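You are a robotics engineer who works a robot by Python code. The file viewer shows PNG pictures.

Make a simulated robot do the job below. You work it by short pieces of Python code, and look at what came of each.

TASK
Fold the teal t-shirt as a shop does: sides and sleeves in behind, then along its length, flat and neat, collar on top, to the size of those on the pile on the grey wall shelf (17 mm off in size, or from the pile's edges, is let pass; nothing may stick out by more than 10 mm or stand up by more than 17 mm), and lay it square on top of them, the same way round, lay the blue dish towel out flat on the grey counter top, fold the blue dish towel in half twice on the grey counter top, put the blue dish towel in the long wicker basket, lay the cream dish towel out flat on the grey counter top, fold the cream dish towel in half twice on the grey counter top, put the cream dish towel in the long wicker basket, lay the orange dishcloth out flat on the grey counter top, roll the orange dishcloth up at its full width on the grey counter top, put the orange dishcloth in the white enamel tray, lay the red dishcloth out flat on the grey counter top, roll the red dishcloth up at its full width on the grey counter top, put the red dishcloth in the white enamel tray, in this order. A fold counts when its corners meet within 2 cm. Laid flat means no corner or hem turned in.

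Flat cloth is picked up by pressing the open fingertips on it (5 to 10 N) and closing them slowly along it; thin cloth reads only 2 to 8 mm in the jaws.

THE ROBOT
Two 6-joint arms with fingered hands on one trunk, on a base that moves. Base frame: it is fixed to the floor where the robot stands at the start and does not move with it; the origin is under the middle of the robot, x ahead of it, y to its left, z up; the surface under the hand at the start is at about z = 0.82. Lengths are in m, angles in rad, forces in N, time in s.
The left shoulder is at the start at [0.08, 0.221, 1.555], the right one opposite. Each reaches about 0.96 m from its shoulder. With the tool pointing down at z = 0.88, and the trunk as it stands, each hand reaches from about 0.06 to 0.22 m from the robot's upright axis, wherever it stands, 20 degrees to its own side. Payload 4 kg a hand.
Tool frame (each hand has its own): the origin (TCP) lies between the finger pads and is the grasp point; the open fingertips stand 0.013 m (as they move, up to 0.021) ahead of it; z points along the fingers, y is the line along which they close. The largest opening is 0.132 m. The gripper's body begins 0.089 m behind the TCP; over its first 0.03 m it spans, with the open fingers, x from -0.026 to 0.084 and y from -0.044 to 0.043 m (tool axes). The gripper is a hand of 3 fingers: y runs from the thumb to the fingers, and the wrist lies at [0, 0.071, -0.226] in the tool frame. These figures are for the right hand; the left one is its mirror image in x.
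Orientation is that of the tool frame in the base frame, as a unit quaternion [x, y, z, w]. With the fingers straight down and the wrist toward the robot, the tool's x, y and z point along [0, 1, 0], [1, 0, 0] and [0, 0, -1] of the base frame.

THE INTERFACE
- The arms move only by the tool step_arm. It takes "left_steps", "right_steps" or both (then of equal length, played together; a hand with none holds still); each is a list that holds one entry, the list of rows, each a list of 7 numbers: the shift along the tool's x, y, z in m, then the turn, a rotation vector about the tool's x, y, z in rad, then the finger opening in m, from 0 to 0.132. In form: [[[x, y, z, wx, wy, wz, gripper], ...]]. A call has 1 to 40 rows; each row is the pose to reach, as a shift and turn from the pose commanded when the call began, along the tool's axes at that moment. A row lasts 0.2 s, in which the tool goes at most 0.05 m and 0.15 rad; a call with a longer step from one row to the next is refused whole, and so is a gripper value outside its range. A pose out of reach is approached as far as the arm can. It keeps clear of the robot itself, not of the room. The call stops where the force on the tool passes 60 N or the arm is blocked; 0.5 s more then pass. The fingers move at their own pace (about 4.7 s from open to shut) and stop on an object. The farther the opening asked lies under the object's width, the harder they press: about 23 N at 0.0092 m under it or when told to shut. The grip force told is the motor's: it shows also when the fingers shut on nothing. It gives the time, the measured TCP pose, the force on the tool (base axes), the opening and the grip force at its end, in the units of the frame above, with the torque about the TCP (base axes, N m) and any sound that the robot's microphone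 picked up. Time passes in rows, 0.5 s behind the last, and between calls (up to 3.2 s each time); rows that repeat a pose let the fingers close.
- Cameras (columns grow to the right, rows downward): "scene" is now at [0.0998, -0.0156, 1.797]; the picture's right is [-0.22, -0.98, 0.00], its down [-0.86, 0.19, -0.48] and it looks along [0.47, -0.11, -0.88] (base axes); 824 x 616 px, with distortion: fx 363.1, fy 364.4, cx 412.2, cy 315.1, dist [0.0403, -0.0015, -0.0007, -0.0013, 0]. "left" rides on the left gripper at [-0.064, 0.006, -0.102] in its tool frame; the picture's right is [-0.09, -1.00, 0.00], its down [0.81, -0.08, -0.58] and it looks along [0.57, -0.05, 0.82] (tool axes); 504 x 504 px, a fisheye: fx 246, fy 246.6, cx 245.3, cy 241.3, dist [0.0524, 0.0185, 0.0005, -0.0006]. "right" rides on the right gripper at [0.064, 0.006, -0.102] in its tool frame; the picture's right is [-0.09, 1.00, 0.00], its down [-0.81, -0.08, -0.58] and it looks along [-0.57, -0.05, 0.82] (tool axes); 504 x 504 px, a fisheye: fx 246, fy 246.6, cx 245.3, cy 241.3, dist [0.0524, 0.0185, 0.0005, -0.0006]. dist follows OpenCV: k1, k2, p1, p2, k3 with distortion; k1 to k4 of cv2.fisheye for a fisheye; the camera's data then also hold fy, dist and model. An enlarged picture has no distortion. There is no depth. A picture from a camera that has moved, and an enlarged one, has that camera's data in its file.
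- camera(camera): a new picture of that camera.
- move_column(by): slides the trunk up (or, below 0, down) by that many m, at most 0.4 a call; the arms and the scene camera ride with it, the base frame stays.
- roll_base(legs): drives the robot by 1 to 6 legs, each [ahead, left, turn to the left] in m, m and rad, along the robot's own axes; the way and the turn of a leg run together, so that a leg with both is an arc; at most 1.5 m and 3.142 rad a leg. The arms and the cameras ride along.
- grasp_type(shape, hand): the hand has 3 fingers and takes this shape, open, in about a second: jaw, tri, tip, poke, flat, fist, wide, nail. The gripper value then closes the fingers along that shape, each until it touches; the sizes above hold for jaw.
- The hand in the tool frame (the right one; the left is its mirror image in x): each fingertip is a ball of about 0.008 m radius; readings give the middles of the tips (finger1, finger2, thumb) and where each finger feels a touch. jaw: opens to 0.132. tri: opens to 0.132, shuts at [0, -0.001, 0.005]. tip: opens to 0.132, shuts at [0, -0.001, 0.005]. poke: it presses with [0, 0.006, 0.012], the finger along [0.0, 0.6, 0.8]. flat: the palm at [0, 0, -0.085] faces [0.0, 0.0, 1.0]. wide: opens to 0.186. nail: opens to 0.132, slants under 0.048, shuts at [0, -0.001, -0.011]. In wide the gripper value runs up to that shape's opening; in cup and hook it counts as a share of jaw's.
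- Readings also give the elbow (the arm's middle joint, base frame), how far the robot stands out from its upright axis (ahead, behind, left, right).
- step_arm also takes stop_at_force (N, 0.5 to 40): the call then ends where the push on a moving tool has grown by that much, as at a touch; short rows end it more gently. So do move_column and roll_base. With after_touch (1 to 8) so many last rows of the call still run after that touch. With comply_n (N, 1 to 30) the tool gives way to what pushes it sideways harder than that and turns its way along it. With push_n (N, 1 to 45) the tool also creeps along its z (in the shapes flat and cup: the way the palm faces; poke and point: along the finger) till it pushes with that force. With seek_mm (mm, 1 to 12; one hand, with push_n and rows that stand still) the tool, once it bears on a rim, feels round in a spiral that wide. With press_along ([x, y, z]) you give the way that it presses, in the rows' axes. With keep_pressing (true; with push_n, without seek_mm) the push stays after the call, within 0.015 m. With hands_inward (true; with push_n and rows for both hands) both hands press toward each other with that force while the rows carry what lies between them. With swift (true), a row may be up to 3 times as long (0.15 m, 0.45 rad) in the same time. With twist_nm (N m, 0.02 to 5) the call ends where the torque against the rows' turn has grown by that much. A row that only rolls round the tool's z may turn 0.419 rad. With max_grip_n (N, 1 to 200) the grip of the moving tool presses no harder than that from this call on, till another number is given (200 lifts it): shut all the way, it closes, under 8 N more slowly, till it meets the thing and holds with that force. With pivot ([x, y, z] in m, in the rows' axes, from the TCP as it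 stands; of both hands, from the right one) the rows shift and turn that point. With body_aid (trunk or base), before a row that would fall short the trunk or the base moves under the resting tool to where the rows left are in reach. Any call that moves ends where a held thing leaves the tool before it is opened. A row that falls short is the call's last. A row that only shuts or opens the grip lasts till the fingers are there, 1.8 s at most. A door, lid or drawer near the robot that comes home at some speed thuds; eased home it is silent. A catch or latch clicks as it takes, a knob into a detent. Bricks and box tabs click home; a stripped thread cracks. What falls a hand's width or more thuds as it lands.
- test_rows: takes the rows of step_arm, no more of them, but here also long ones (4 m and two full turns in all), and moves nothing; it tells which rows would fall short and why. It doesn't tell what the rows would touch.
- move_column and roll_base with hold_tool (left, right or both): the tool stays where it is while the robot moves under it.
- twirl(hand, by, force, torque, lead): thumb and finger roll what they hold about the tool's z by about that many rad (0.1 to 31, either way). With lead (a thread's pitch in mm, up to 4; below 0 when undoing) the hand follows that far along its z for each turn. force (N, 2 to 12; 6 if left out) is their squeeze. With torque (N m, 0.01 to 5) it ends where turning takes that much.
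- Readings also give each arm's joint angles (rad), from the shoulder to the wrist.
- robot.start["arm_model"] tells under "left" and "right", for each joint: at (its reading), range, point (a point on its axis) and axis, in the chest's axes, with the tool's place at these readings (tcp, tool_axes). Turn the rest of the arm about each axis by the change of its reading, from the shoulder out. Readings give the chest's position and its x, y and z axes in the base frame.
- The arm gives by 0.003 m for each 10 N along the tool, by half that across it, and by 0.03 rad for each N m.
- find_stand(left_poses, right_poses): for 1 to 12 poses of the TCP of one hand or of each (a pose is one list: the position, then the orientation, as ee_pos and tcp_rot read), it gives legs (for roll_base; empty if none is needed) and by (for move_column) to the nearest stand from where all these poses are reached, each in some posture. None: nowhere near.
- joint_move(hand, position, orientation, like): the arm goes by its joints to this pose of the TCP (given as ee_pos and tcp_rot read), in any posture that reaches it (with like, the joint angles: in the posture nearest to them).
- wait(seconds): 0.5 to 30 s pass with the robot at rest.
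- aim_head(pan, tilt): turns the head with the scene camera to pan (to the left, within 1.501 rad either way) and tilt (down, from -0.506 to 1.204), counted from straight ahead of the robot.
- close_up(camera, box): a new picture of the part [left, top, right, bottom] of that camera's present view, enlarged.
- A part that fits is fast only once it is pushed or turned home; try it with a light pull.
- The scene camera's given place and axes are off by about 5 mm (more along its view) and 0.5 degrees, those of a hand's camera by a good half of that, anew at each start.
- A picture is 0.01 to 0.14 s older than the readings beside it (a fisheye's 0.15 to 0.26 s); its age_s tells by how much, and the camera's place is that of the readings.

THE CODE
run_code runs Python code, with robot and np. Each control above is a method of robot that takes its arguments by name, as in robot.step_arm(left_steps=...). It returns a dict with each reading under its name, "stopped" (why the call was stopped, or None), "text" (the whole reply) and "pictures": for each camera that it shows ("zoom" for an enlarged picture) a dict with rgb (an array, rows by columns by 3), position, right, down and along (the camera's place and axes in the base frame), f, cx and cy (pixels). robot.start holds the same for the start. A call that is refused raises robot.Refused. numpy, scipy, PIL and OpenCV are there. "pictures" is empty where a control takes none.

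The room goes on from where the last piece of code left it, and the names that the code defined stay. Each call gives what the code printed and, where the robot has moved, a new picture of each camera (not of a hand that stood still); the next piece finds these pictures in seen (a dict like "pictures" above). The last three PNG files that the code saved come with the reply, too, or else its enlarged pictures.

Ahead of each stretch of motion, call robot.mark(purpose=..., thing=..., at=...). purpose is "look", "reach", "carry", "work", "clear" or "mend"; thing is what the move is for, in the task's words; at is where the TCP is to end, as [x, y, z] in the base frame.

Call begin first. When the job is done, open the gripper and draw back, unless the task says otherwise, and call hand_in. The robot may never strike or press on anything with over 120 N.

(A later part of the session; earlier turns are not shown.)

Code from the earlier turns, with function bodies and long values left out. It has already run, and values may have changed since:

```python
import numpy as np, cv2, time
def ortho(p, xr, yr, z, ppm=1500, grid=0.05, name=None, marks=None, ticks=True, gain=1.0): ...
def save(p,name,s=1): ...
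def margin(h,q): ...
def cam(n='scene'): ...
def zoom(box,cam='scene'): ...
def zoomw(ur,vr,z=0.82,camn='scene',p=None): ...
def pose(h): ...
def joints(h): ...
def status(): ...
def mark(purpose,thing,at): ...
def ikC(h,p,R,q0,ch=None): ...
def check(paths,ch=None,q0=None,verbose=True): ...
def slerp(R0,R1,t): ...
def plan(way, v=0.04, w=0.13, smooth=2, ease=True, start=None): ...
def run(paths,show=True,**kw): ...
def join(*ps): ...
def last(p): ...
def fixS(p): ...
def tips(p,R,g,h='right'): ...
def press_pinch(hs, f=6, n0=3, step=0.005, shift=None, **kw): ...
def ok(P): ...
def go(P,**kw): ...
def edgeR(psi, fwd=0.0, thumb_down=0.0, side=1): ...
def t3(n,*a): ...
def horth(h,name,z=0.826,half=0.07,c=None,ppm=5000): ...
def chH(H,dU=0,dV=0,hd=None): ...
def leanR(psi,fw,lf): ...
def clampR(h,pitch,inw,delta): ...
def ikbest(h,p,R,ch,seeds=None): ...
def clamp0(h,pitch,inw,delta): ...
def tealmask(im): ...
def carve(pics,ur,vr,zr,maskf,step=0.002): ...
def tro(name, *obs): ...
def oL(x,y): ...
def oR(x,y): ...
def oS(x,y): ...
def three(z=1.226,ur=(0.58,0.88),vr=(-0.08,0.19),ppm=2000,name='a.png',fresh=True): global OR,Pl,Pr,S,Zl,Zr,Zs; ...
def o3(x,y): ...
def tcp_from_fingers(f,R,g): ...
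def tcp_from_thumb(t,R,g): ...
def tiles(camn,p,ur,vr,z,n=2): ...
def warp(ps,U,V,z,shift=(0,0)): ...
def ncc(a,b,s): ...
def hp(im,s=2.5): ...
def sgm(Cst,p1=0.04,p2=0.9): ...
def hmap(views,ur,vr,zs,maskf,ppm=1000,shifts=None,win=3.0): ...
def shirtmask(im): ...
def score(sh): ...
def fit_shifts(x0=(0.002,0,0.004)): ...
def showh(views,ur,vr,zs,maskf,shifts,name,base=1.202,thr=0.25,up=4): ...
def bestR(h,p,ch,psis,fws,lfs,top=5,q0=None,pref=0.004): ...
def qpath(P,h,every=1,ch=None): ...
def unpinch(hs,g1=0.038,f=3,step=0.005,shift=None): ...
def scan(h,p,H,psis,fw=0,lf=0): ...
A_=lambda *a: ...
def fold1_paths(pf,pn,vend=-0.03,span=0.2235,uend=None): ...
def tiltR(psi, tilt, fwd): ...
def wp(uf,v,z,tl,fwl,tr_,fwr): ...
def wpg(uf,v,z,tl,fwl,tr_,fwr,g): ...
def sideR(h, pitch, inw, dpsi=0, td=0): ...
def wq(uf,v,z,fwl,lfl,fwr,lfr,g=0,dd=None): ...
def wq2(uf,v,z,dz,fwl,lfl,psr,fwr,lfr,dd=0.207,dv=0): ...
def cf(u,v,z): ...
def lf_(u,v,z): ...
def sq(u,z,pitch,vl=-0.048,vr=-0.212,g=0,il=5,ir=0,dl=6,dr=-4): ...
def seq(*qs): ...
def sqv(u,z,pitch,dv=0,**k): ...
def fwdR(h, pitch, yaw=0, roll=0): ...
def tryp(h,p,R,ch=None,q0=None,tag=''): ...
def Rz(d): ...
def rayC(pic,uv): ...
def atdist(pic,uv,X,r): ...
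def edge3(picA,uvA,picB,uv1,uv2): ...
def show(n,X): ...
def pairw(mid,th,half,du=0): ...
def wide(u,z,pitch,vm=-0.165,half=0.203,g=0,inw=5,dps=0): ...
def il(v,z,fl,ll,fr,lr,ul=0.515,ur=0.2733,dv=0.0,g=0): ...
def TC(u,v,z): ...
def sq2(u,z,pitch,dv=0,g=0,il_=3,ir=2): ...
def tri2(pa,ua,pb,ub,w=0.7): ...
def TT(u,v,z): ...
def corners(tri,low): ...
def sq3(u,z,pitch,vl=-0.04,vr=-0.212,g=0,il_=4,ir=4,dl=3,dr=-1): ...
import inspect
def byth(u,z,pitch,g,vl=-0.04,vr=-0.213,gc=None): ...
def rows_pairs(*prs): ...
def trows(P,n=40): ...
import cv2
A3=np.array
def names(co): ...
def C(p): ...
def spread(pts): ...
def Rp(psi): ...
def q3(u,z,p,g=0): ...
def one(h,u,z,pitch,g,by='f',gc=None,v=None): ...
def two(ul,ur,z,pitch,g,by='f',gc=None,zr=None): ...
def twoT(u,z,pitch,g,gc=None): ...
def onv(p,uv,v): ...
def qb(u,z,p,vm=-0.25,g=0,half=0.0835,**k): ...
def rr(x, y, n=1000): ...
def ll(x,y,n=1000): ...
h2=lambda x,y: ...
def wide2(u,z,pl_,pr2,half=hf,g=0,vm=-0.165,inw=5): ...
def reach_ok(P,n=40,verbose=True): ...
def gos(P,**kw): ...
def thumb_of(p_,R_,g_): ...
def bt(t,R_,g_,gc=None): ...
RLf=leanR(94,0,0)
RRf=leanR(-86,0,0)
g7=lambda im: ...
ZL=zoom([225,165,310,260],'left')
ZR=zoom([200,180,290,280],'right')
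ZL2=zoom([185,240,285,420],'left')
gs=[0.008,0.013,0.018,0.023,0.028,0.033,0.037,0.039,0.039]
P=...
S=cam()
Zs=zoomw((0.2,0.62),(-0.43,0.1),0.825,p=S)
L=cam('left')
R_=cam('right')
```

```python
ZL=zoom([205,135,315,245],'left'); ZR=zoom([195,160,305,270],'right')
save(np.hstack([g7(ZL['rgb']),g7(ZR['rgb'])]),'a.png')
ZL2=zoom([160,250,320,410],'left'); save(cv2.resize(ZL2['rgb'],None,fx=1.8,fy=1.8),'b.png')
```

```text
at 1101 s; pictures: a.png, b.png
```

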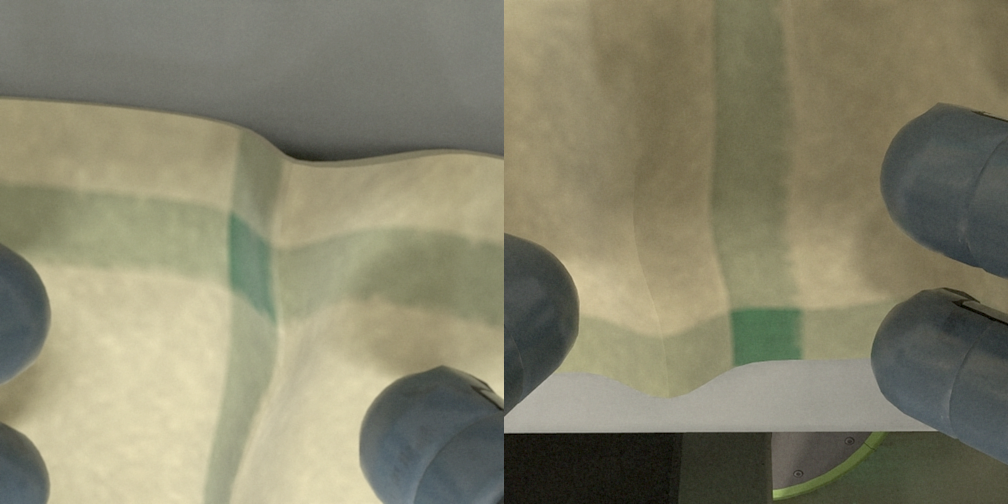

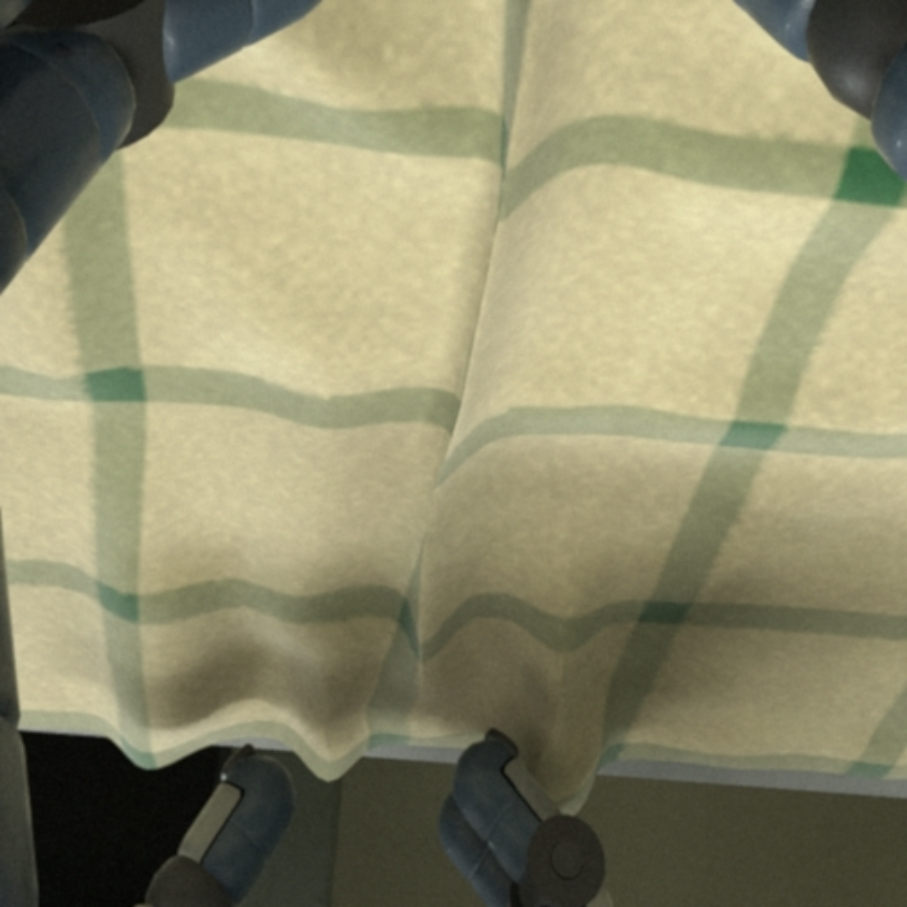

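```python
def t1(h,way,**k):
    P=plan({h:way},**k); return P
for hd,pit,v in [(0,55,0.02),(0,45,0.02),(15,55,0.02),(-15,45,0.02),(0,55,-0.04)]:
    Rk=Rz(hd)@sideR('right',pit,0,0)
    way=[(A3([0.268,-0.15,0.885]),Rz(-60)@sideR('right',10,0,0),0.045),(A3([0.25,-0.06,0.89]),Rz(hd-20)@sideR('right',30,0,0),0.05),(A3([0.235,v,0.83]),Rk,0.05),(A3([0.21,v,0.81]),Rk,0.05)]
    P=plan({'right':way},v=0.03); 
    P['left']=plan({'left':[(A3([0.44,0.05,0.95]),leanR(60,15,0),0.04),(A3([0.38,0.25,1.05]),sideR('left',50,0,0),0.04)]},v=0.06)['left']
    n=len(P['right']); P['left']=(P['left']+[P['left'][-1]]*n)[:n]
    print(hd,pit,v,reach_ok(P)); check(P)
```

```text
0 55 0.02 True
 chk right n 18 err 0.0001 [] jmargin 0.36 dq 0.10 clear 0.034 tknuckle/counter@13 q [-1.51 -0.08  1.3  -0.28 -1.2   1.51]
 chk left n 18 err 0.0001 [] jmargin 0.06 dq 0.21 clear 0.035 wrist/shelf@0 q [ 0.58 -0.4   2.32  0.08 -1.77 -0.47]
 arms apart 0.086 palm/cam@2
0 45 0.02 True
 chk right n 17 err 0.0001 [] jmargin 0.37 dq 0.10 clear 0.039 tknuckle/counter@13 q [-1.4  -0.08  1.38 -0.09 -1.27  1.34]
 chk left n 17 err 0.0001 [] jmargin 0.06 dq 0.21 clear 0.035 wrist/shelf@0 q [ 0.58 -0.4   2.32  0.08 -1.77 -0.47]
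 arms apart 0.086 palm/cam@2
15 55 0.02 True
 chk right n 19 err 0.0001 [] jmargin 0.33 dq 0.12 clear 0.034 tknuckle/counter@15 q [-1.47 -0.17  1.39 -0.26 -1.12  1.22]
 chk left n 19 err 0.0001 [] jmargin 0.06 dq 0.21 clear 0.035 wrist/shelf@0 q [ 0.58 -0.4   2.32  0.08 -1.77 -0.47]
 arms apart 0.085 palm/cam@3
-15 45 0.02 True
 chk right n 15 err 0.0001 [] jmargin 0.40 dq 0.12 clear 0.035 tknuckle/counter@11 q [-1.41 -0.01  1.29 -0.09 -1.29  1.61]
 chk left n 15 err 0.0001 [] jmargin 0.06 dq 0.21 clear 0.035 wrist/shelf@0 q [ 0.47 -0.38  2.3   0.09 -1.82 -0.26]
 arms apart 0.071 fore/wrist@10
0 55 -0.04 True
 chk right n 18 err 0.0001 [] jmargin 0.37 dq 0.10 clear 0.034 tknuckle/counter@13 q [-1.47 -0.23  1.44 -0.28 -1.18  1.48]
 chk left n 18 err 0.0001 [] jmargin 0.06 dq 0.21 clear 0.035 wrist/shelf@0 q [ 0.58 -0.4   2.32  0.08 -1.77 -0.47]
 arms apart 0.086 palm/cam@2
at 1101 s; pictures: scene
```

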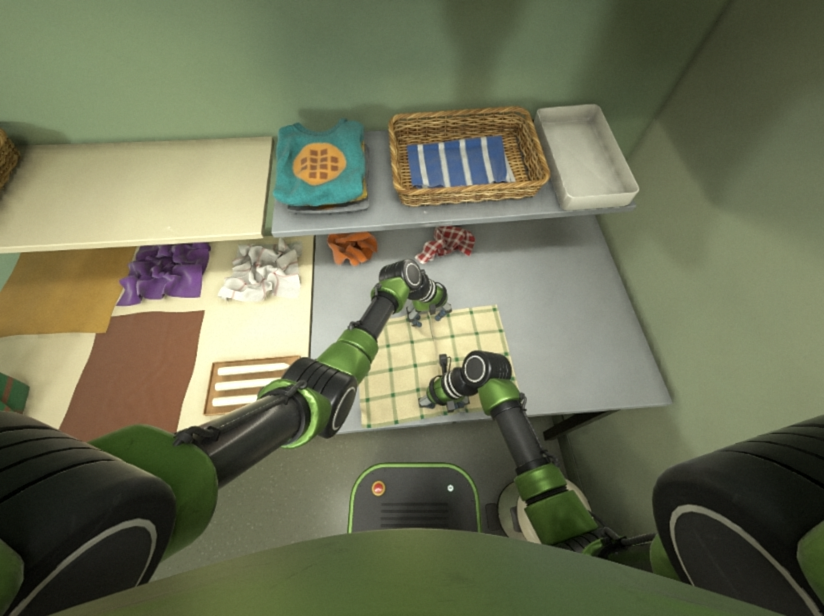

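```python
RRf2=leanR(-84,0,0)
Wl=[(A3([0.50,-0.12,0.875]),leanR(88,6,0),0.04),(A3([0.46,0.02,0.95]),leanR(65,28,-8),0.044),(A3([0.43,0.13,1.03]),fwdR('left',62,25,25),0.046)]
Wr=[(A3([0.274,-0.14,0.865]),RRf,0.034),(A3([0.279,-0.04,0.868]),RRf2,0.03),(A3([0.281,0.002,0.845]),RRf2,0.03)]
P1=plan({'left':Wl,'right':Wr},v=0.028,w=0.12)
P2=plan({'right':[(A3([0.281,0.003,0.8315]),RRf2,0.03)]},v=0.005,start=last(P1),ease=False)
P3=plan({'right':[(A3([0.248,0.004,0.8315]),RRf2,0.03)]},v=0.007,start=last(P2))
P23=join({'right':P2['right']+P2['right'][-1:]},{'right':P3['right']}); P23['left']=[P1['left'][-1]]*len(P23['right'])
P=join(P1,P23)
mark('work','cream dish towel',[0.248,0.004,0.832])
gos(P)
S=cam(); Zs=zoomw((0.15,0.45),(-0.2,0.12),0.825,p=S); ortho(Zs,(0.17,0.42),(-0.15,0.12),0.823,3000,name='b.png')
```

```text
chk left n 29 err 0.0001 [] jmargin 0.24 dq 0.18 clear 0.035 wrist/shelf@0 q [ 0.57 -0.32  2.01  0.94 -1.77  0.02]
 chk right n 29 err 0.0001 [] jmargin 0.63 dq 0.06 clear 0.027 fknuckle/counter@28 q [-0.85 -0.1   1.51  0.63 -1.04  2.  ]
 arms apart 0.035 tknuckle/cam@9
left [0.4301 0.1306 1.0293] psi 53 z [ 0.8  -0.37 -0.47] F [-0.2 -1.  -0.4] w 0.045 g 0.0 q [ 0.57 -0.33  2.01  0.94 -1.77  0.01]
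right [0.2495 0.0056 0.8341] psi -84 z [-0. -0. -1.] F [2.1 0.6 7.3] w 0.0259 g 0.3 q [-0.86 -0.1   1.52  0.62 -1.04  2.01]
chest [-0.0408 -0.0672  1.526 ] hd -5.1 t 1107.5 stopped None
at 1108 s; pictures: scene, right, left, b.png
```

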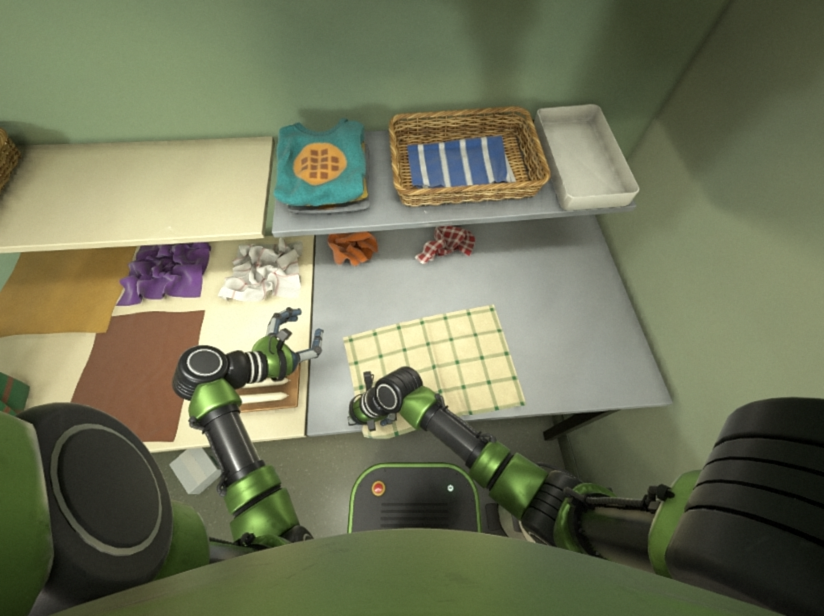

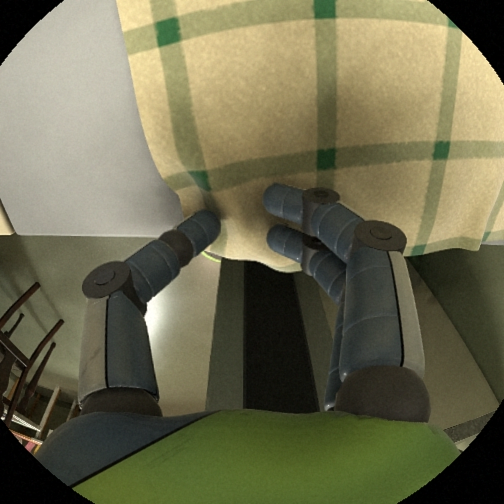

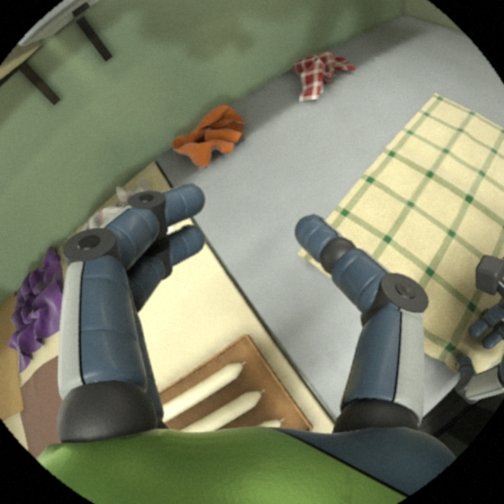

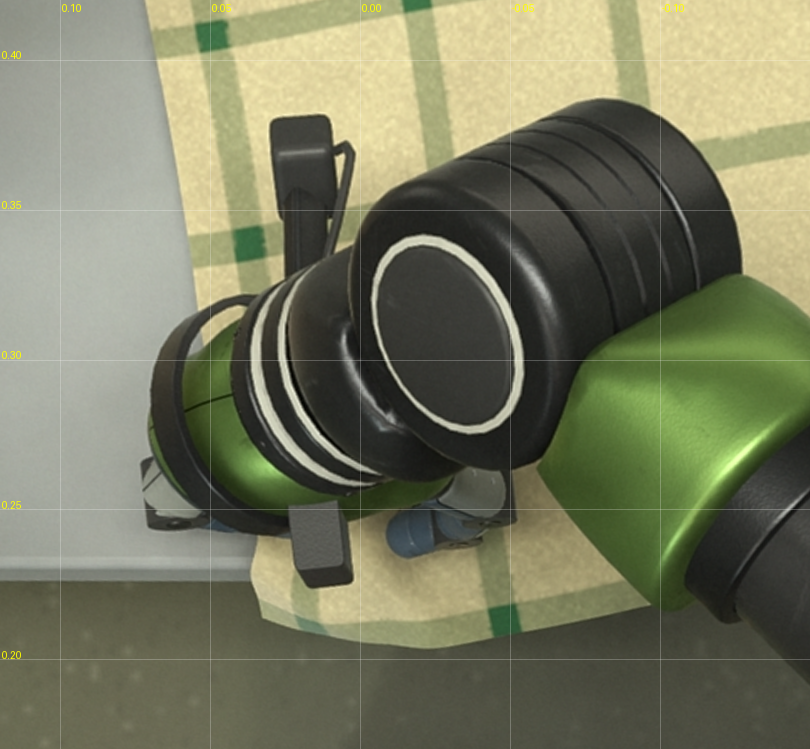

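```python
Rk=Rz(-28)@sideR('right',55,0,0)
Wr=[(A3([0.249,0.005,0.86]),RRf2,0.035),(A3([0.21,0.02,0.875]),Rz(-55)@sideR('right',25,0,0),0.05),(A3([0.175,0.035,0.85]),Rz(-33)@sideR('right',48,0,0),0.06),(A3([0.172,0.036,0.818]),Rk,0.066)]
P=plan({'right':Wr},v=0.022,w=0.12)
mark('reach','cream dish towel',[0.172,0.036,0.818])
gos(P)
S=cam(); Zs=zoomw((0.15,0.35),(-0.1,0.12),0.825,p=S); save(Zs['rgb'],'b.png')
ZR=zoom([160,110,340,290],'right'); save(cv2.resize(ZR['rgb'],None,fx=1.5,fy=1.5),'a.png')
```

```text
chk right n 15 err 0.0001 [] jmargin 0.28 dq 0.11 clear 0.036 tknuckle/counter@0 q [-1.59  0.14  1.07 -0.24 -1.33  2.06]
 arms apart 0.010 fore/wrist@11
left [0.4295 0.1302 1.0293] psi 53 z [ 0.8  -0.37 -0.47] F [-0.4 -1.1 -0.3] w 0.045 g 0.1 q [ 0.57 -0.33  2.02  0.94 -1.77  0.01]
right [0.1697 0.0351 0.8148] psi -28 z [ 0.72 -0.38 -0.58] F [-2.   2.1 -2.4] w 0.0651 g 0.1 q [-1.6   0.14  1.06 -0.24 -1.32  2.07]
chest [-0.0411 -0.0665  1.526 ] hd -5.1 t 1111.1 stopped None
at 1111 s; pictures: scene, right, b.png, a.png
```

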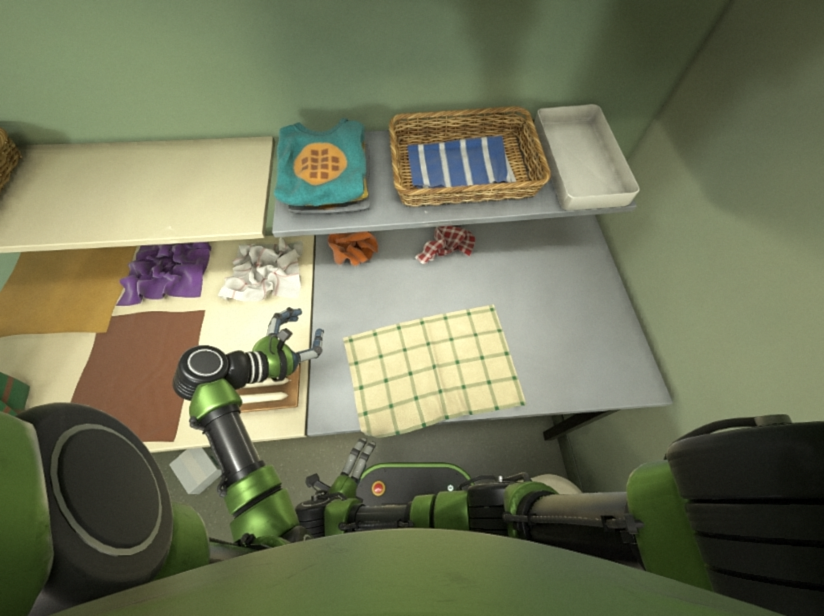

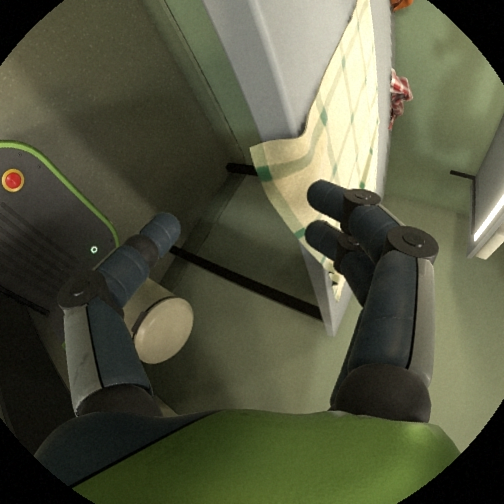

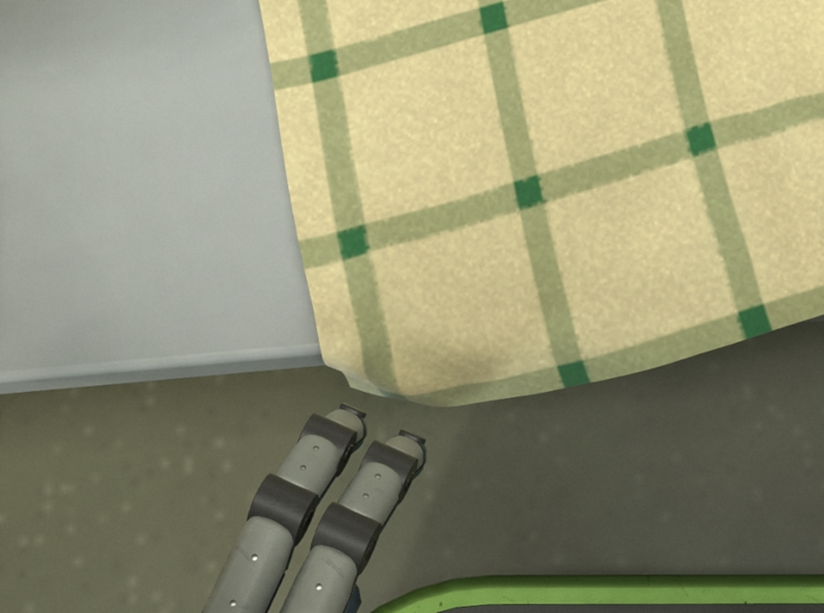

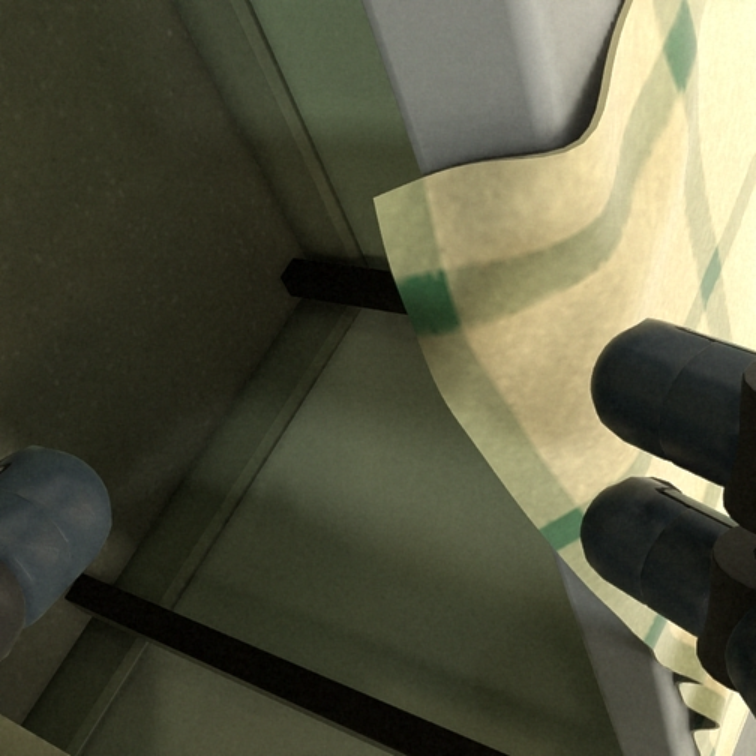

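```python
h15=lambda x,y:((x+0.5)/1.5-0.5,(y+0.5)/1.5-0.5)
print('tip',tri2(ZR,h15(373,199),Zs,(350,386)))
print('green',tri2(ZR,h15(410,310),Zs,(390,400)))
print('hem bend',tri2(ZR,h15(445,402),Zs,(435,406)))
print('green2',tri2(ZR,h15(560,530),Zs,(573,374)))
print('edge bend',tri2(ZR,h15(590,140),Zs,(322,355)))
print(tips(*pose('right'),0.065))
```

```text
tip (array([0.2243, 0.0342, 0.7862]), np.float64(0.00014255743668962538))
green (array([0.2161, 0.0183, 0.7923]), np.float64(0.0013374108705984788))
hem bend (array([0.2109, 0.0009, 0.7967]), np.float64(0.0026131169615353717))
green2 (array([ 0.2168, -0.0508,  0.8075]), np.float64(0.0012871248363097278))
edge bend (array([0.2309, 0.041 , 0.8224]), np.float64(0.0018431438730654316))
[array([0.1996, 0.033 , 0.845 ]), array([0.1884, 0.0117, 0.845 ]), array([0.1514, 0.0447, 0.7786])]
at 1111 s; pictures: none, as the robot has not moved
```

```python
T_=lambda u,v,z,g,gc=None: bt([u,v,z],Rk,g,gc)
W=[T_(0.165,0.036,0.774,0.07),T_(0.185,0.022,0.769,0.075),T_(0.205,0.010,0.768,0.076),T_(0.217,0.006,0.771,0.074),T_(0.2185,0.006,0.778,0.069),T_(0.2185,0.007,0.785,0.063),T_(0.218,0.009,0.792,0.057),T_(0.216,0.012,0.799,0.051),T_(0.213,0.015,0.805,0.046),T_(0.211,0.017,0.810,0.04)]
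for w_ in W[::3]: print(np.round(tips(*w_)[0],3),np.round(tips(*w_)[1],3))
P={'right':W}
gos(P)
S=cam(); Zs=zoomw((0.15,0.35),(-0.1,0.12),0.825,p=S); save(Zs['rgb'],'b.png')
ZR=zoom([140,130,320,310],'right'); save(cv2.resize(ZR['rgb'],None,fx=1.5,fy=1.5),'a.png')
```

```text
[0.215 0.023 0.845] [0.204 0.002 0.845]
[ 0.269 -0.008  0.845] [ 0.258 -0.029  0.845]
[ 0.262 -0.001  0.852] [ 0.251 -0.022  0.852]
[0.246 0.012 0.856] [ 0.235 -0.009  0.856]
 chk right n 10 err 0.0001 [] jmargin 0.31 dq 0.06 clear 0.028 tknuckle/counter@4 q [-1.45  0.06  1.23 -0.25 -1.37  1.91]
 arms apart 0.049 upper/fore@0
left [0.4296 0.1302 1.0292] psi 53 z [ 0.8  -0.37 -0.47] F [-0.6 -1.2 -0.4] w 0.045 g 0.1 q [ 0.57 -0.33  2.02  0.94 -1.77  0.01]
right [0.2236 0.0099 0.8356] psi -28 z [ 0.73 -0.38 -0.57] F [-1.   0.9 -2.1] w 0.0413 g 0.0 q [-1.46  0.06  1.23 -0.26 -1.37  1.92]
chest [-0.041  -0.0665  1.526 ] hd -5.1 t 1114.5 stopped None
at 1114 s; pictures: scene, right, b.png, a.png
```

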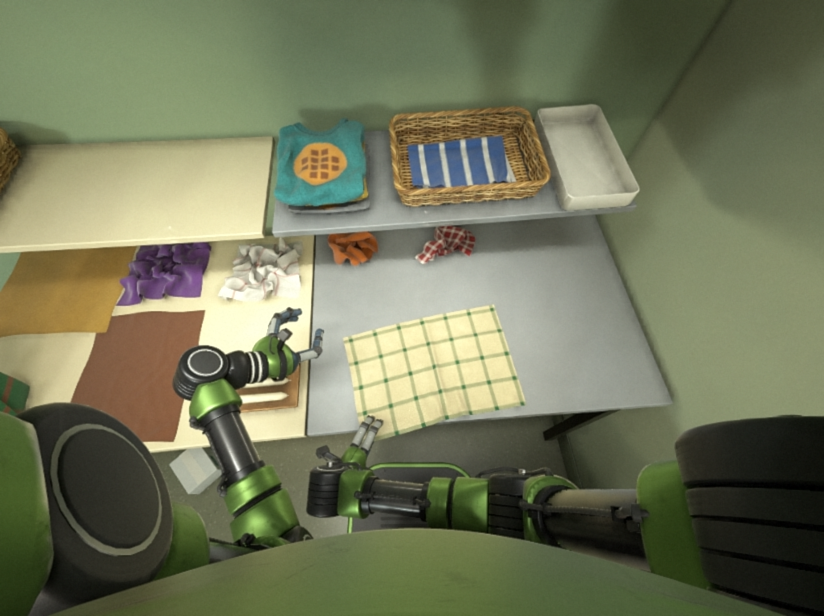

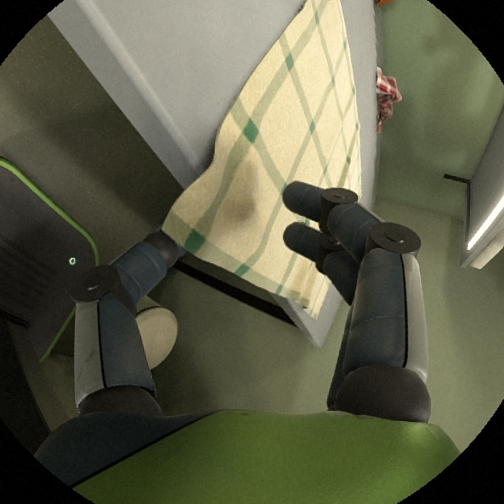

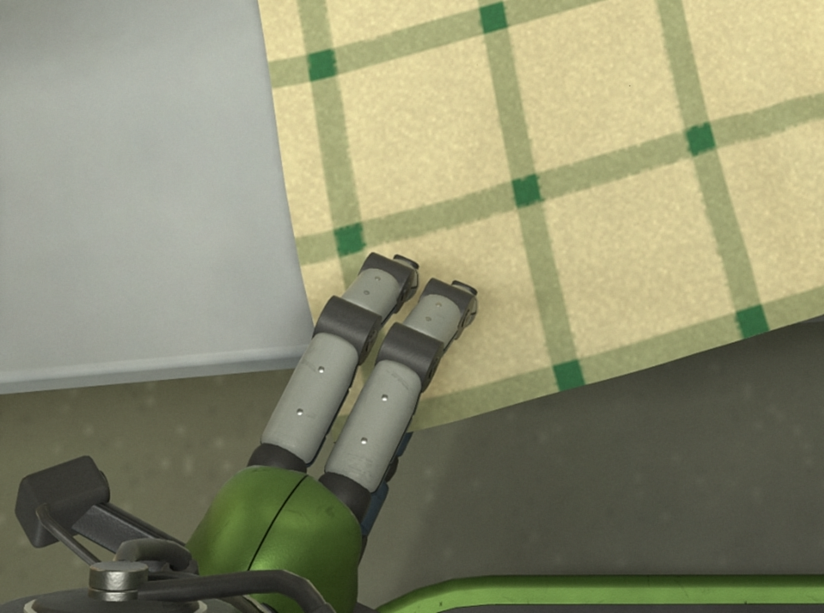

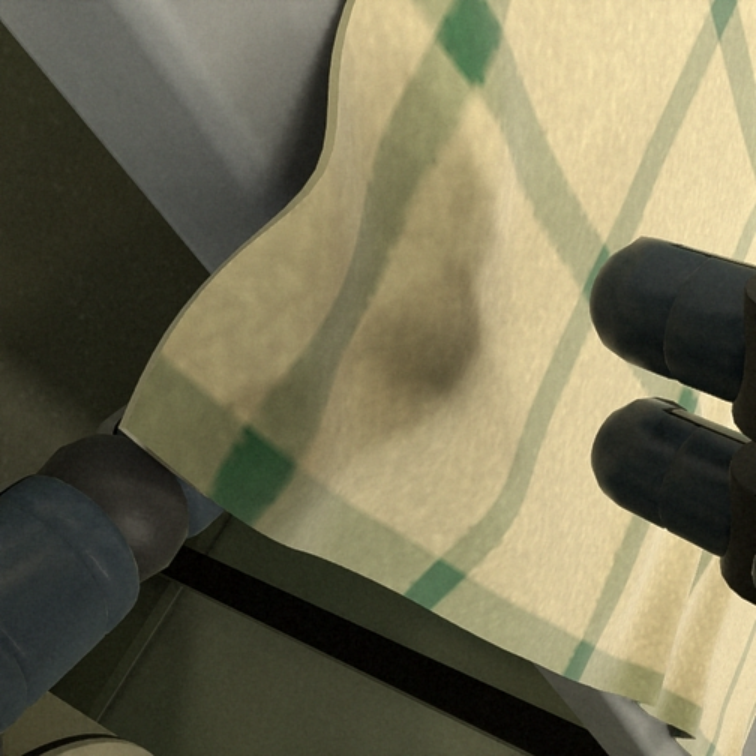

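```python
W=[T_(0.211,0.018,0.812,0.035),T_(0.211,0.019,0.814,0.029),T_(0.211,0.0195,0.816,0.024),T_(0.211,0.02,0.818,0.018),T_(0.211,0.02,0.820,0.012),T_(0.211,0.02,0.822,0.007),T_(0.211,0.02,0.824,0.002,0)]
W+=[W[-1]]*4
run({'right':W})
ZR=zoom([160,130,340,310],'right'); save(cv2.resize(ZR['rgb'],None,fx=1.5,fy=1.5),'a.png')
```

```text
left [0.4296 0.1302 1.0292] psi 53 z [ 0.8  -0.37 -0.47] F [-0.7 -0.8 -0.4] w 0.045 g 0.1 q [ 0.57 -0.33  2.02  0.94 -1.77  0.01]
right [0.213  0.0192 0.8345] psi -28 z [ 0.72 -0.39 -0.58] F [-1.7  0.8 -2. ] w 0.0 g 8.6 q [-1.48  0.09  1.2  -0.25 -1.38  1.95]
chest [-0.041  -0.0665  1.526 ] hd -5.1 t 1117.2 stopped None
at 1118 s; pictures: scene, right, a.png
```

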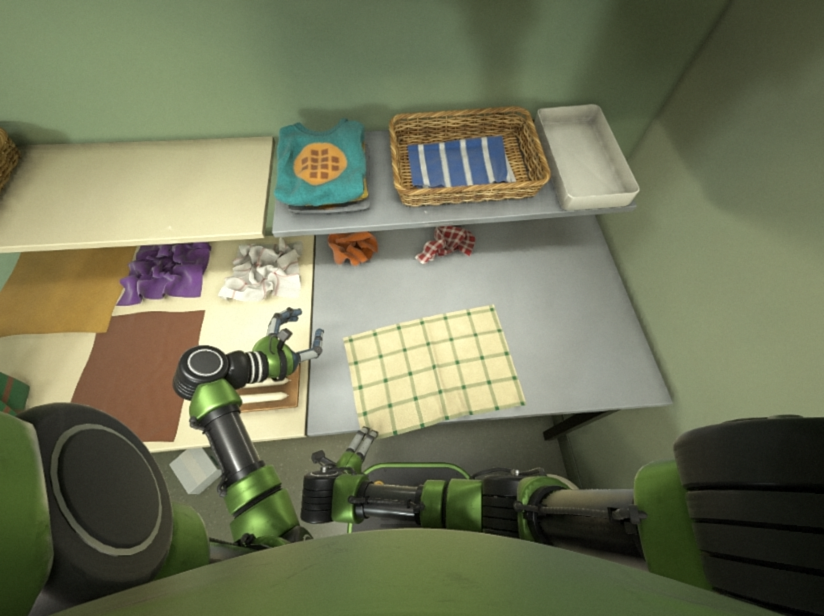

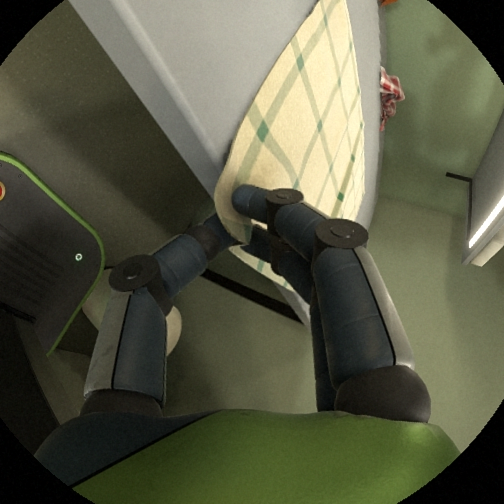

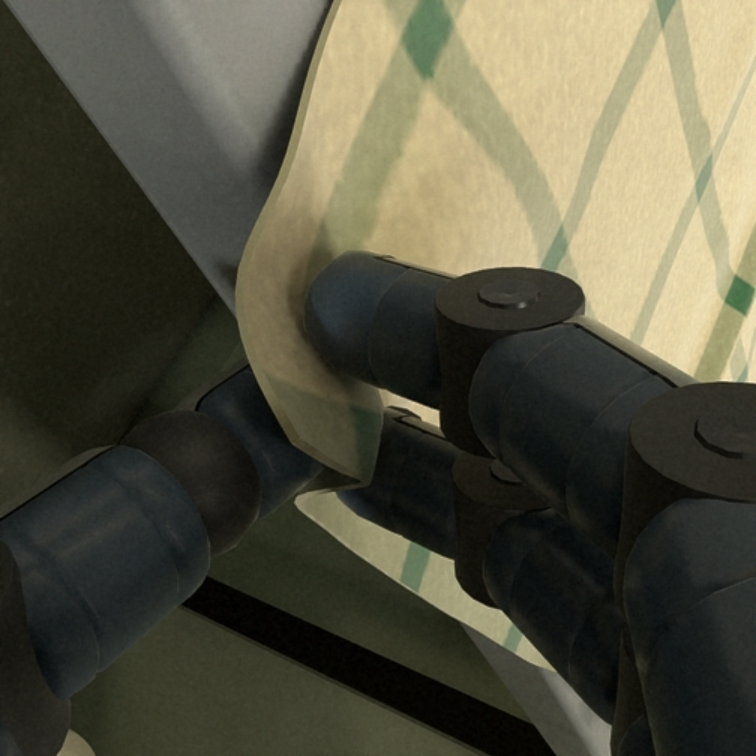

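```python
RRh=Rz(50)@sideR('right',93,0,0)
Wr=[(A3([0.245,-0.01,0.92]),Rz(-18)@sideR('right',52,0,0),0),(A3([0.33,-0.12,1.07]),Rz(5)@sideR('right',66,0,0),0),(A3([0.42,-0.22,1.24]),Rz(33)@sideR('right',84,0,0),0),(A3([0.465,-0.27,1.335]),RRh,0)]
Rl=pose('left')[1]; RLw=fwdR('left',78,48,15)
Wl=[(A3([0.43,0.13,1.03]),Rl,0.046),(A3([0.42,0.10,1.04]),slerp(Rl,RLw,0.3),0.046),(A3([0.40,0.0,1.06]),slerp(Rl,RLw,0.7),0.046),(A3([0.375,-0.10,1.07]),RLw,0.046)]
P=plan({'left':Wl,'right':Wr},v=0.03,w=0.12)
mark('work','cream dish towel',[0.465,-0.27,1.335])
gos(P)
S=cam(); Z=zoom([420,165,560,330],'scene'); save(Z['rgb'],'a.png')
```

```text
chk left n 24 err 0.0001 [] jmargin 0.20 dq 0.09 clear 0.126 fknuckle/shelf2@3 q [-0.09 -0.41  1.99  1.23 -1.39  0.02]
 chk right n 24 err 0.0001 [] jmargin 0.05 dq 0.22 clear 0.038 tknuckle/counter@1 q [ 0.38  0.13  2.3   0.97 -1.91 -0.74]
 arms apart 0.027 fore/wrist@2
left [ 0.3751 -0.101   1.0706] psi 39 z [ 0.66 -0.73 -0.21] F [-0.5 -2.  -0.5] w 0.0451 g 0.0 q [-0.08 -0.42  2.    1.24 -1.39  0.01]
right [ 0.4642 -0.2717  1.335 ] psi -130 z [0.64 0.76 0.06] F [1.3 0.9 2.5] w 0.0 g 9.1 q [ 0.38  0.12  2.31  0.98 -1.92 -0.74]
chest [-0.0403 -0.0683  1.526 ] hd -5.1 t 1124.0 stopped None
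at 1125 s; pictures: scene, right, left, a.png
```

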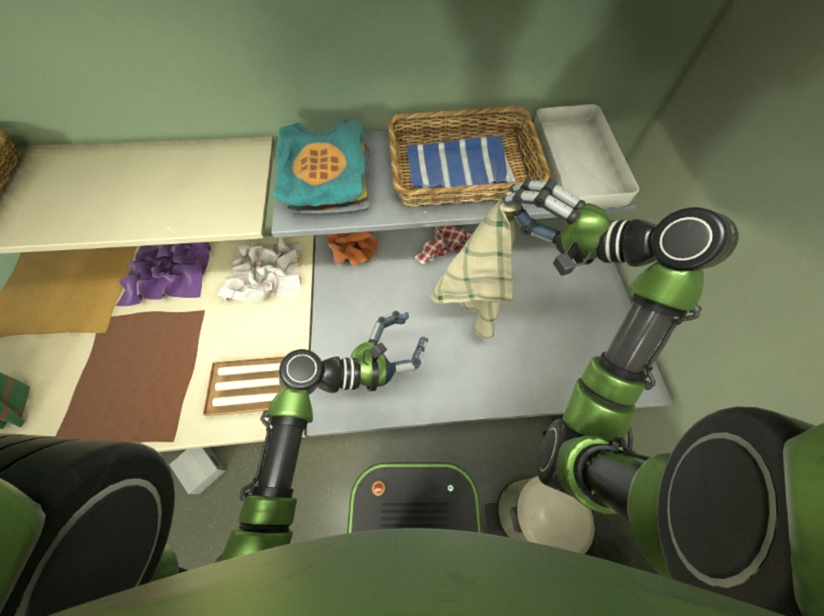

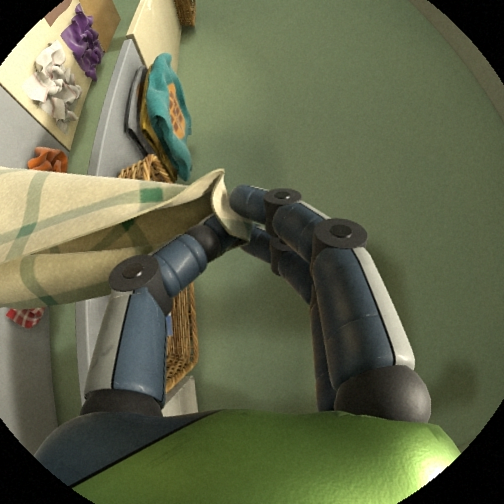

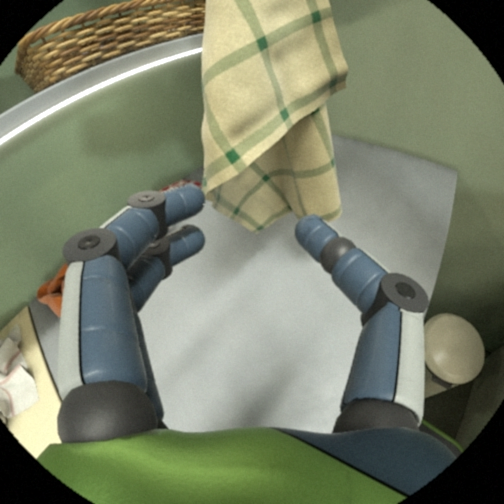

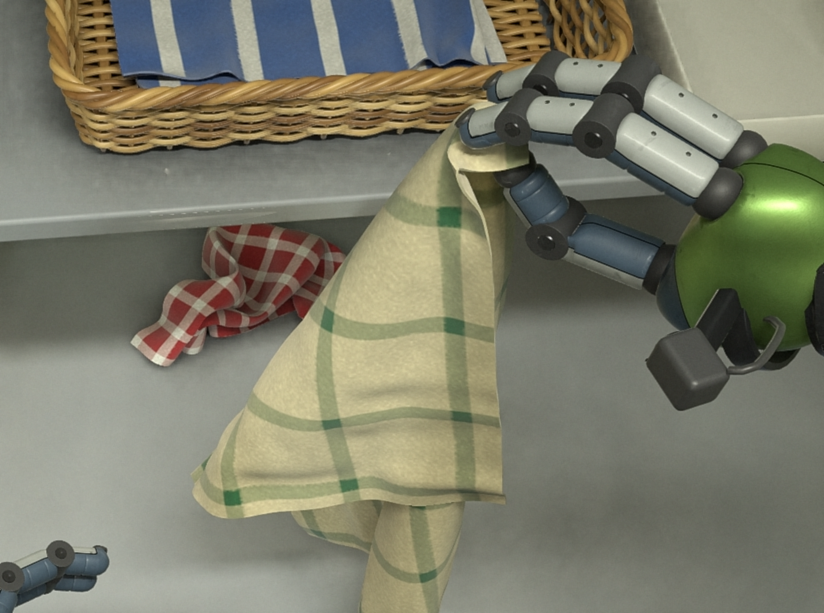

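```python
import time
status()
S=cam(); save(S['rgb'],'s.png')
Z=zoom([400,150,580,350]); save(Z['rgb'],'z.png')
Lc=cam('left'); save(Lc['rgb'],'l.png')
```

```text
left [ 0.3751 -0.101   1.0706] psi 39 z [ 0.66 -0.73 -0.21] F [-0.5 -2.  -0.5] w 0.0451 g 0.0 q [-0.08 -0.42  2.    1.24 -1.39  0.01]
right [ 0.4642 -0.2717  1.335 ] psi -130 z [0.64 0.76 0.06] F [1.3 0.9 2.5] w 0.0 g 9.1 q [ 0.38  0.12  2.31  0.98 -1.92 -0.74]
chest [-0.0403 -0.0683  1.526 ] hd -5.1 t 1124.0 stopped None
at 1129 s; pictures: s.png, z.png, l.png
```

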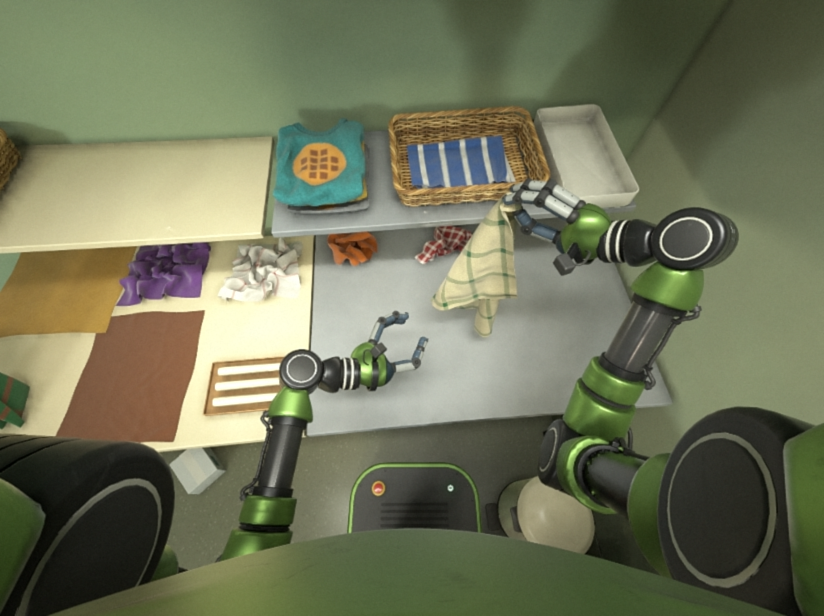

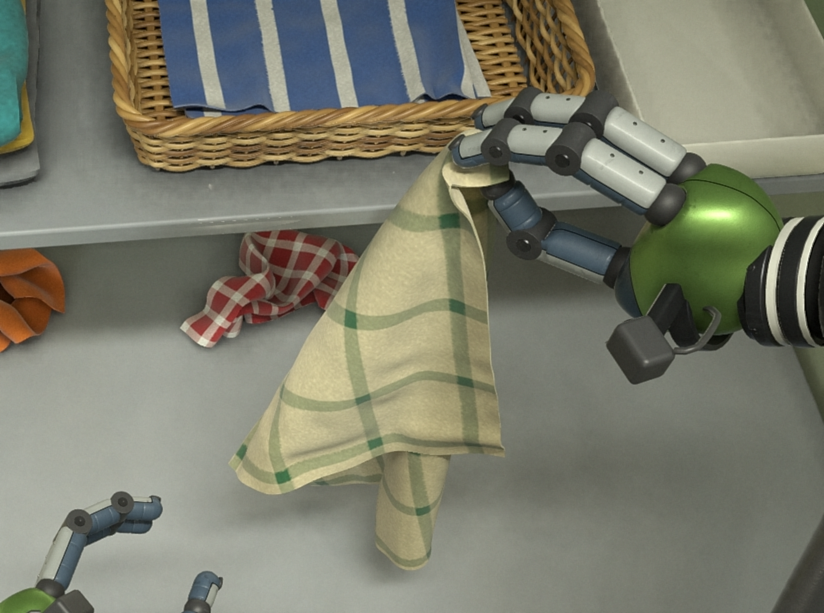

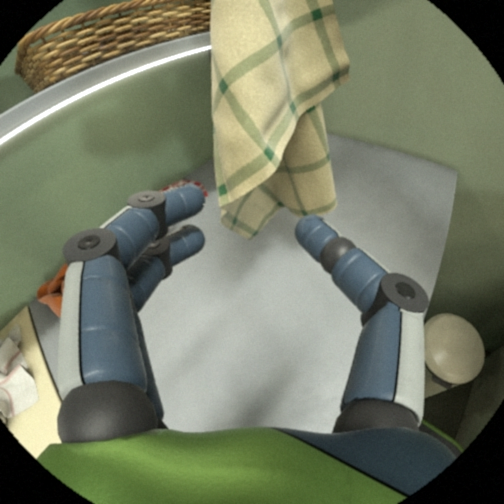

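```python
ZL=zoom([190,0,390,250],'left'); save(ZL['rgb'],'zl.png')
Rr=cam('right'); save(Rr['rgb'],'r.png')
print(ZL['rgb'].shape)
```

```text
(504, 504, 3)
at 1132 s; pictures: zl.png, r.png
```

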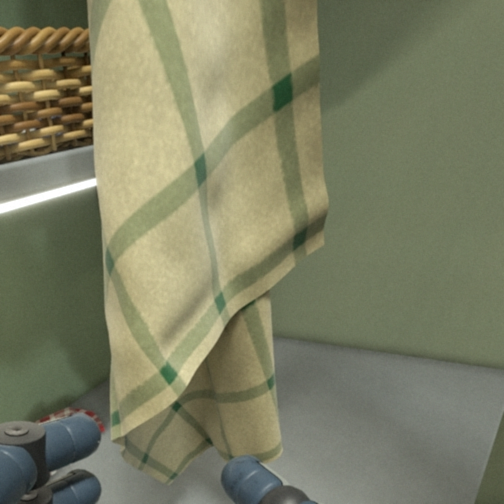

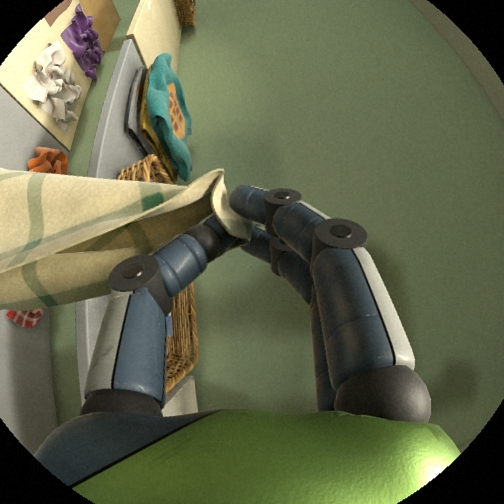

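```python
pts={'K1':((323,246),(504,455)),'x1':((283,92),(465,382)),'x2':((301,240),(468,450)),'x3':((221,303),(375,443)),'x4':((168,373),(282,477)),'x5':((202,168),(362,401)),'x6':((116,417),(241,452))}
for k,(a,b) in pts.items():
    X,e=tri2(ZL,a,Z,b); print(k,np.round(X,4),round(e,4))
print(pose('right'))
print(tips(*pose('right'),0))
```

```text
K1 [ 0.4149 -0.3406  1.0841] 0.0123
x1 [ 0.4336 -0.2986  1.1612] 0.0059
x2 [ 0.4196 -0.3133  1.0936] 0.0077
x3 [ 0.4461 -0.2564  1.0713] 0.0045
x4 [ 0.4389 -0.1873  1.0546] 0.0029
x5 [ 0.4414 -0.2348  1.1411] 0.001
x6 [ 0.477  -0.1654  1.0237] 0.0013
(array([ 0.4642, -0.2717,  1.335 ]), array([[-0.766 , -0.0369,  0.6417],
       [ 0.6428, -0.0443,  0.7648],
       [ 0.0002,  0.9983,  0.0576]]))
[array([ 0.458 , -0.2605,  1.3433]), array([ 0.4764, -0.2759,  1.3433]), array([ 0.4671, -0.2682,  1.3262])]
at 1132 s; pictures: none, as the robot has not moved
```

```python
pR,RR0=pose('right'); pL,RL0=pose('left')
K1=A3([0.415,-0.338,1.085])
rel=K1-pR
def marg(h,p,R,H=1.526,q0=None):
    r=ikC(h,A3(p),R,joints(h) if q0 is None else q0,chH(H))
    return r[0],np.round(r[1:],4),round(float(margin(h,r[0])),2)
for hR in (10,0,-10,-20):
  for vR in (-0.1,-0.17,-0.24):
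    Rn=Rz(hR-50)@RR0; pn=A3([0.50,vR,1.335])
    k=pn+Rz(hR-50)@rel
    out=[marg('right',pn,Rn)[1:]]
    for hL in (hR+20,hR+5):
        RLn=fwdR('left',75,-hL,0)
        out.append(marg('left',k+RLn[:,2]*0.018+A3([0,0,0.02]),RLn)[1:])
        out.append(marg('left',k-RLn[:,2]*0.04+A3([0,0,0.02]),RLn)[1:])
    print(hR,vR,np.round(k,3),out)
```

```text
10 -0.1 [ 0.42  -0.119  1.085] [(array([0.]), 0.15), (array([0.]), 0.01), (array([0.0018]), 0.0), (array([0.]), 0.19), (array([0.]), 0.11)]
10 -0.17 [ 0.42  -0.189  1.085] [(array([0.]), 0.07), (array([0.0124]), 0.0), (array([0.0136]), 0.0), (array([0.]), 0.13), (array([0.]), 0.09)]
10 -0.24 [ 0.42  -0.259  1.085] [(array([0.]), 0.04), (array([0.0354]), 0.0), (array([0.0361]), 0.0), (array([0.]), 0.06), (array([0.]), 0.05)]
0 -0.1 [ 0.418 -0.105  1.085] [(array([0.]), 0.21), (array([0.]), 0.11), (array([0.]), 0.06), (array([0.]), 0.51), (array([0.0001]), 0.26)]
0 -0.17 [ 0.418 -0.175  1.085] [(array([0.0001]), 0.1), (array([0.]), 0.07), (array([0.]), 0.05), (array([0.0001]), 0.35), (array([0.]), 0.23)]
0 -0.24 [ 0.418 -0.245  1.085] [(array([0.]), 0.04), (array([0.]), 0.01), (array([0.]), 0.0), (array([0.]), 0.25), (array([0.0001]), 0.19)]
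-10 -0.1 [ 0.418 -0.09   1.085] [(array([0.]), 0.29), (array([0.]), 0.35), (array([0.]), 0.17), (array([0.]), 0.49), (array([0.0001]), 0.38)]
-10 -0.17 [ 0.418 -0.16   1.085] [(array([0.]), 0.17), (array([0.]), 0.24), (array([0.]), 0.16), (array([0.]), 0.59), (array([0.]), 0.48)]
-10 -0.24 [ 0.418 -0.23   1.085] [(array([0.]), 0.08), (array([0.]), 0.17), (array([0.]), 0.13), (array([0.]), 0.63), (array([0.]), 0.44)]
-20 -0.1 [ 0.421 -0.076  1.085] [(array([0.]), 0.23), (array([0.]), 0.49), (array([0.]), 0.38), (array([0.0001]), 0.47), (array([0.]), 0.34)]
-20 -0.17 [ 0.421 -0.146  1.085] [(array([0.]), 0.26), (array([0.0001]), 0.59), (array([0.]), 0.39), (array([0.]), 0.55), (array([0.]), 0.42)]
-20 -0.24 [ 0.421 -0.216  1.085] [(array([0.]), 0.15), (array([0.]), 0.46), (array([0.]), 0.32), (array([0.]), 0.66), (array([0.]), 0.53)]
at 1132 s; pictures: none, as the robot has not moved
```

```python
hR=-15
Rn=Rz(hR-50)@RR0; pn=A3([0.50,-0.17,1.335])
k=pn+Rz(hR-50)@rel; print(k)
RLn=fwdR('left',75,-3,0)
pre=k-RLn[:,2]*0.06+A3([0,0,0.022])
P=plan({'right':[(0.5*(pR+pn)+A3([0.005,0,0]),Rz(-32.5)@RR0,0),(pn,Rn,0)],'left':[(A3([0.352,-0.115,1.09]),slerp(RL0,RLn,0.5),0.046),(pre,RLn,0.046)]},v=0.02,w=0.075)
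print(len(P['left'])); check(P); print(reach_ok(P))
```

```text
[ 0.4191 -0.1534  1.085 ]
18
 chk right n 18 err 0.0001 [] jmargin 0.02 dq 0.13 clear 0.119 tknuckle/basket@17 q [-0.7   0.09  2.35 -0.67 -1.69  0.52]
 chk left n 18 err 0.0001 [] jmargin 0.25 dq 0.55 clear 0.159 fknuckle/shelf@0 q [-1.15 -0.33  2.08 -1.   -0.68  2.76]
 arms apart 0.021 wrist/fore@17
True
at 1132 s; pictures: scene
```

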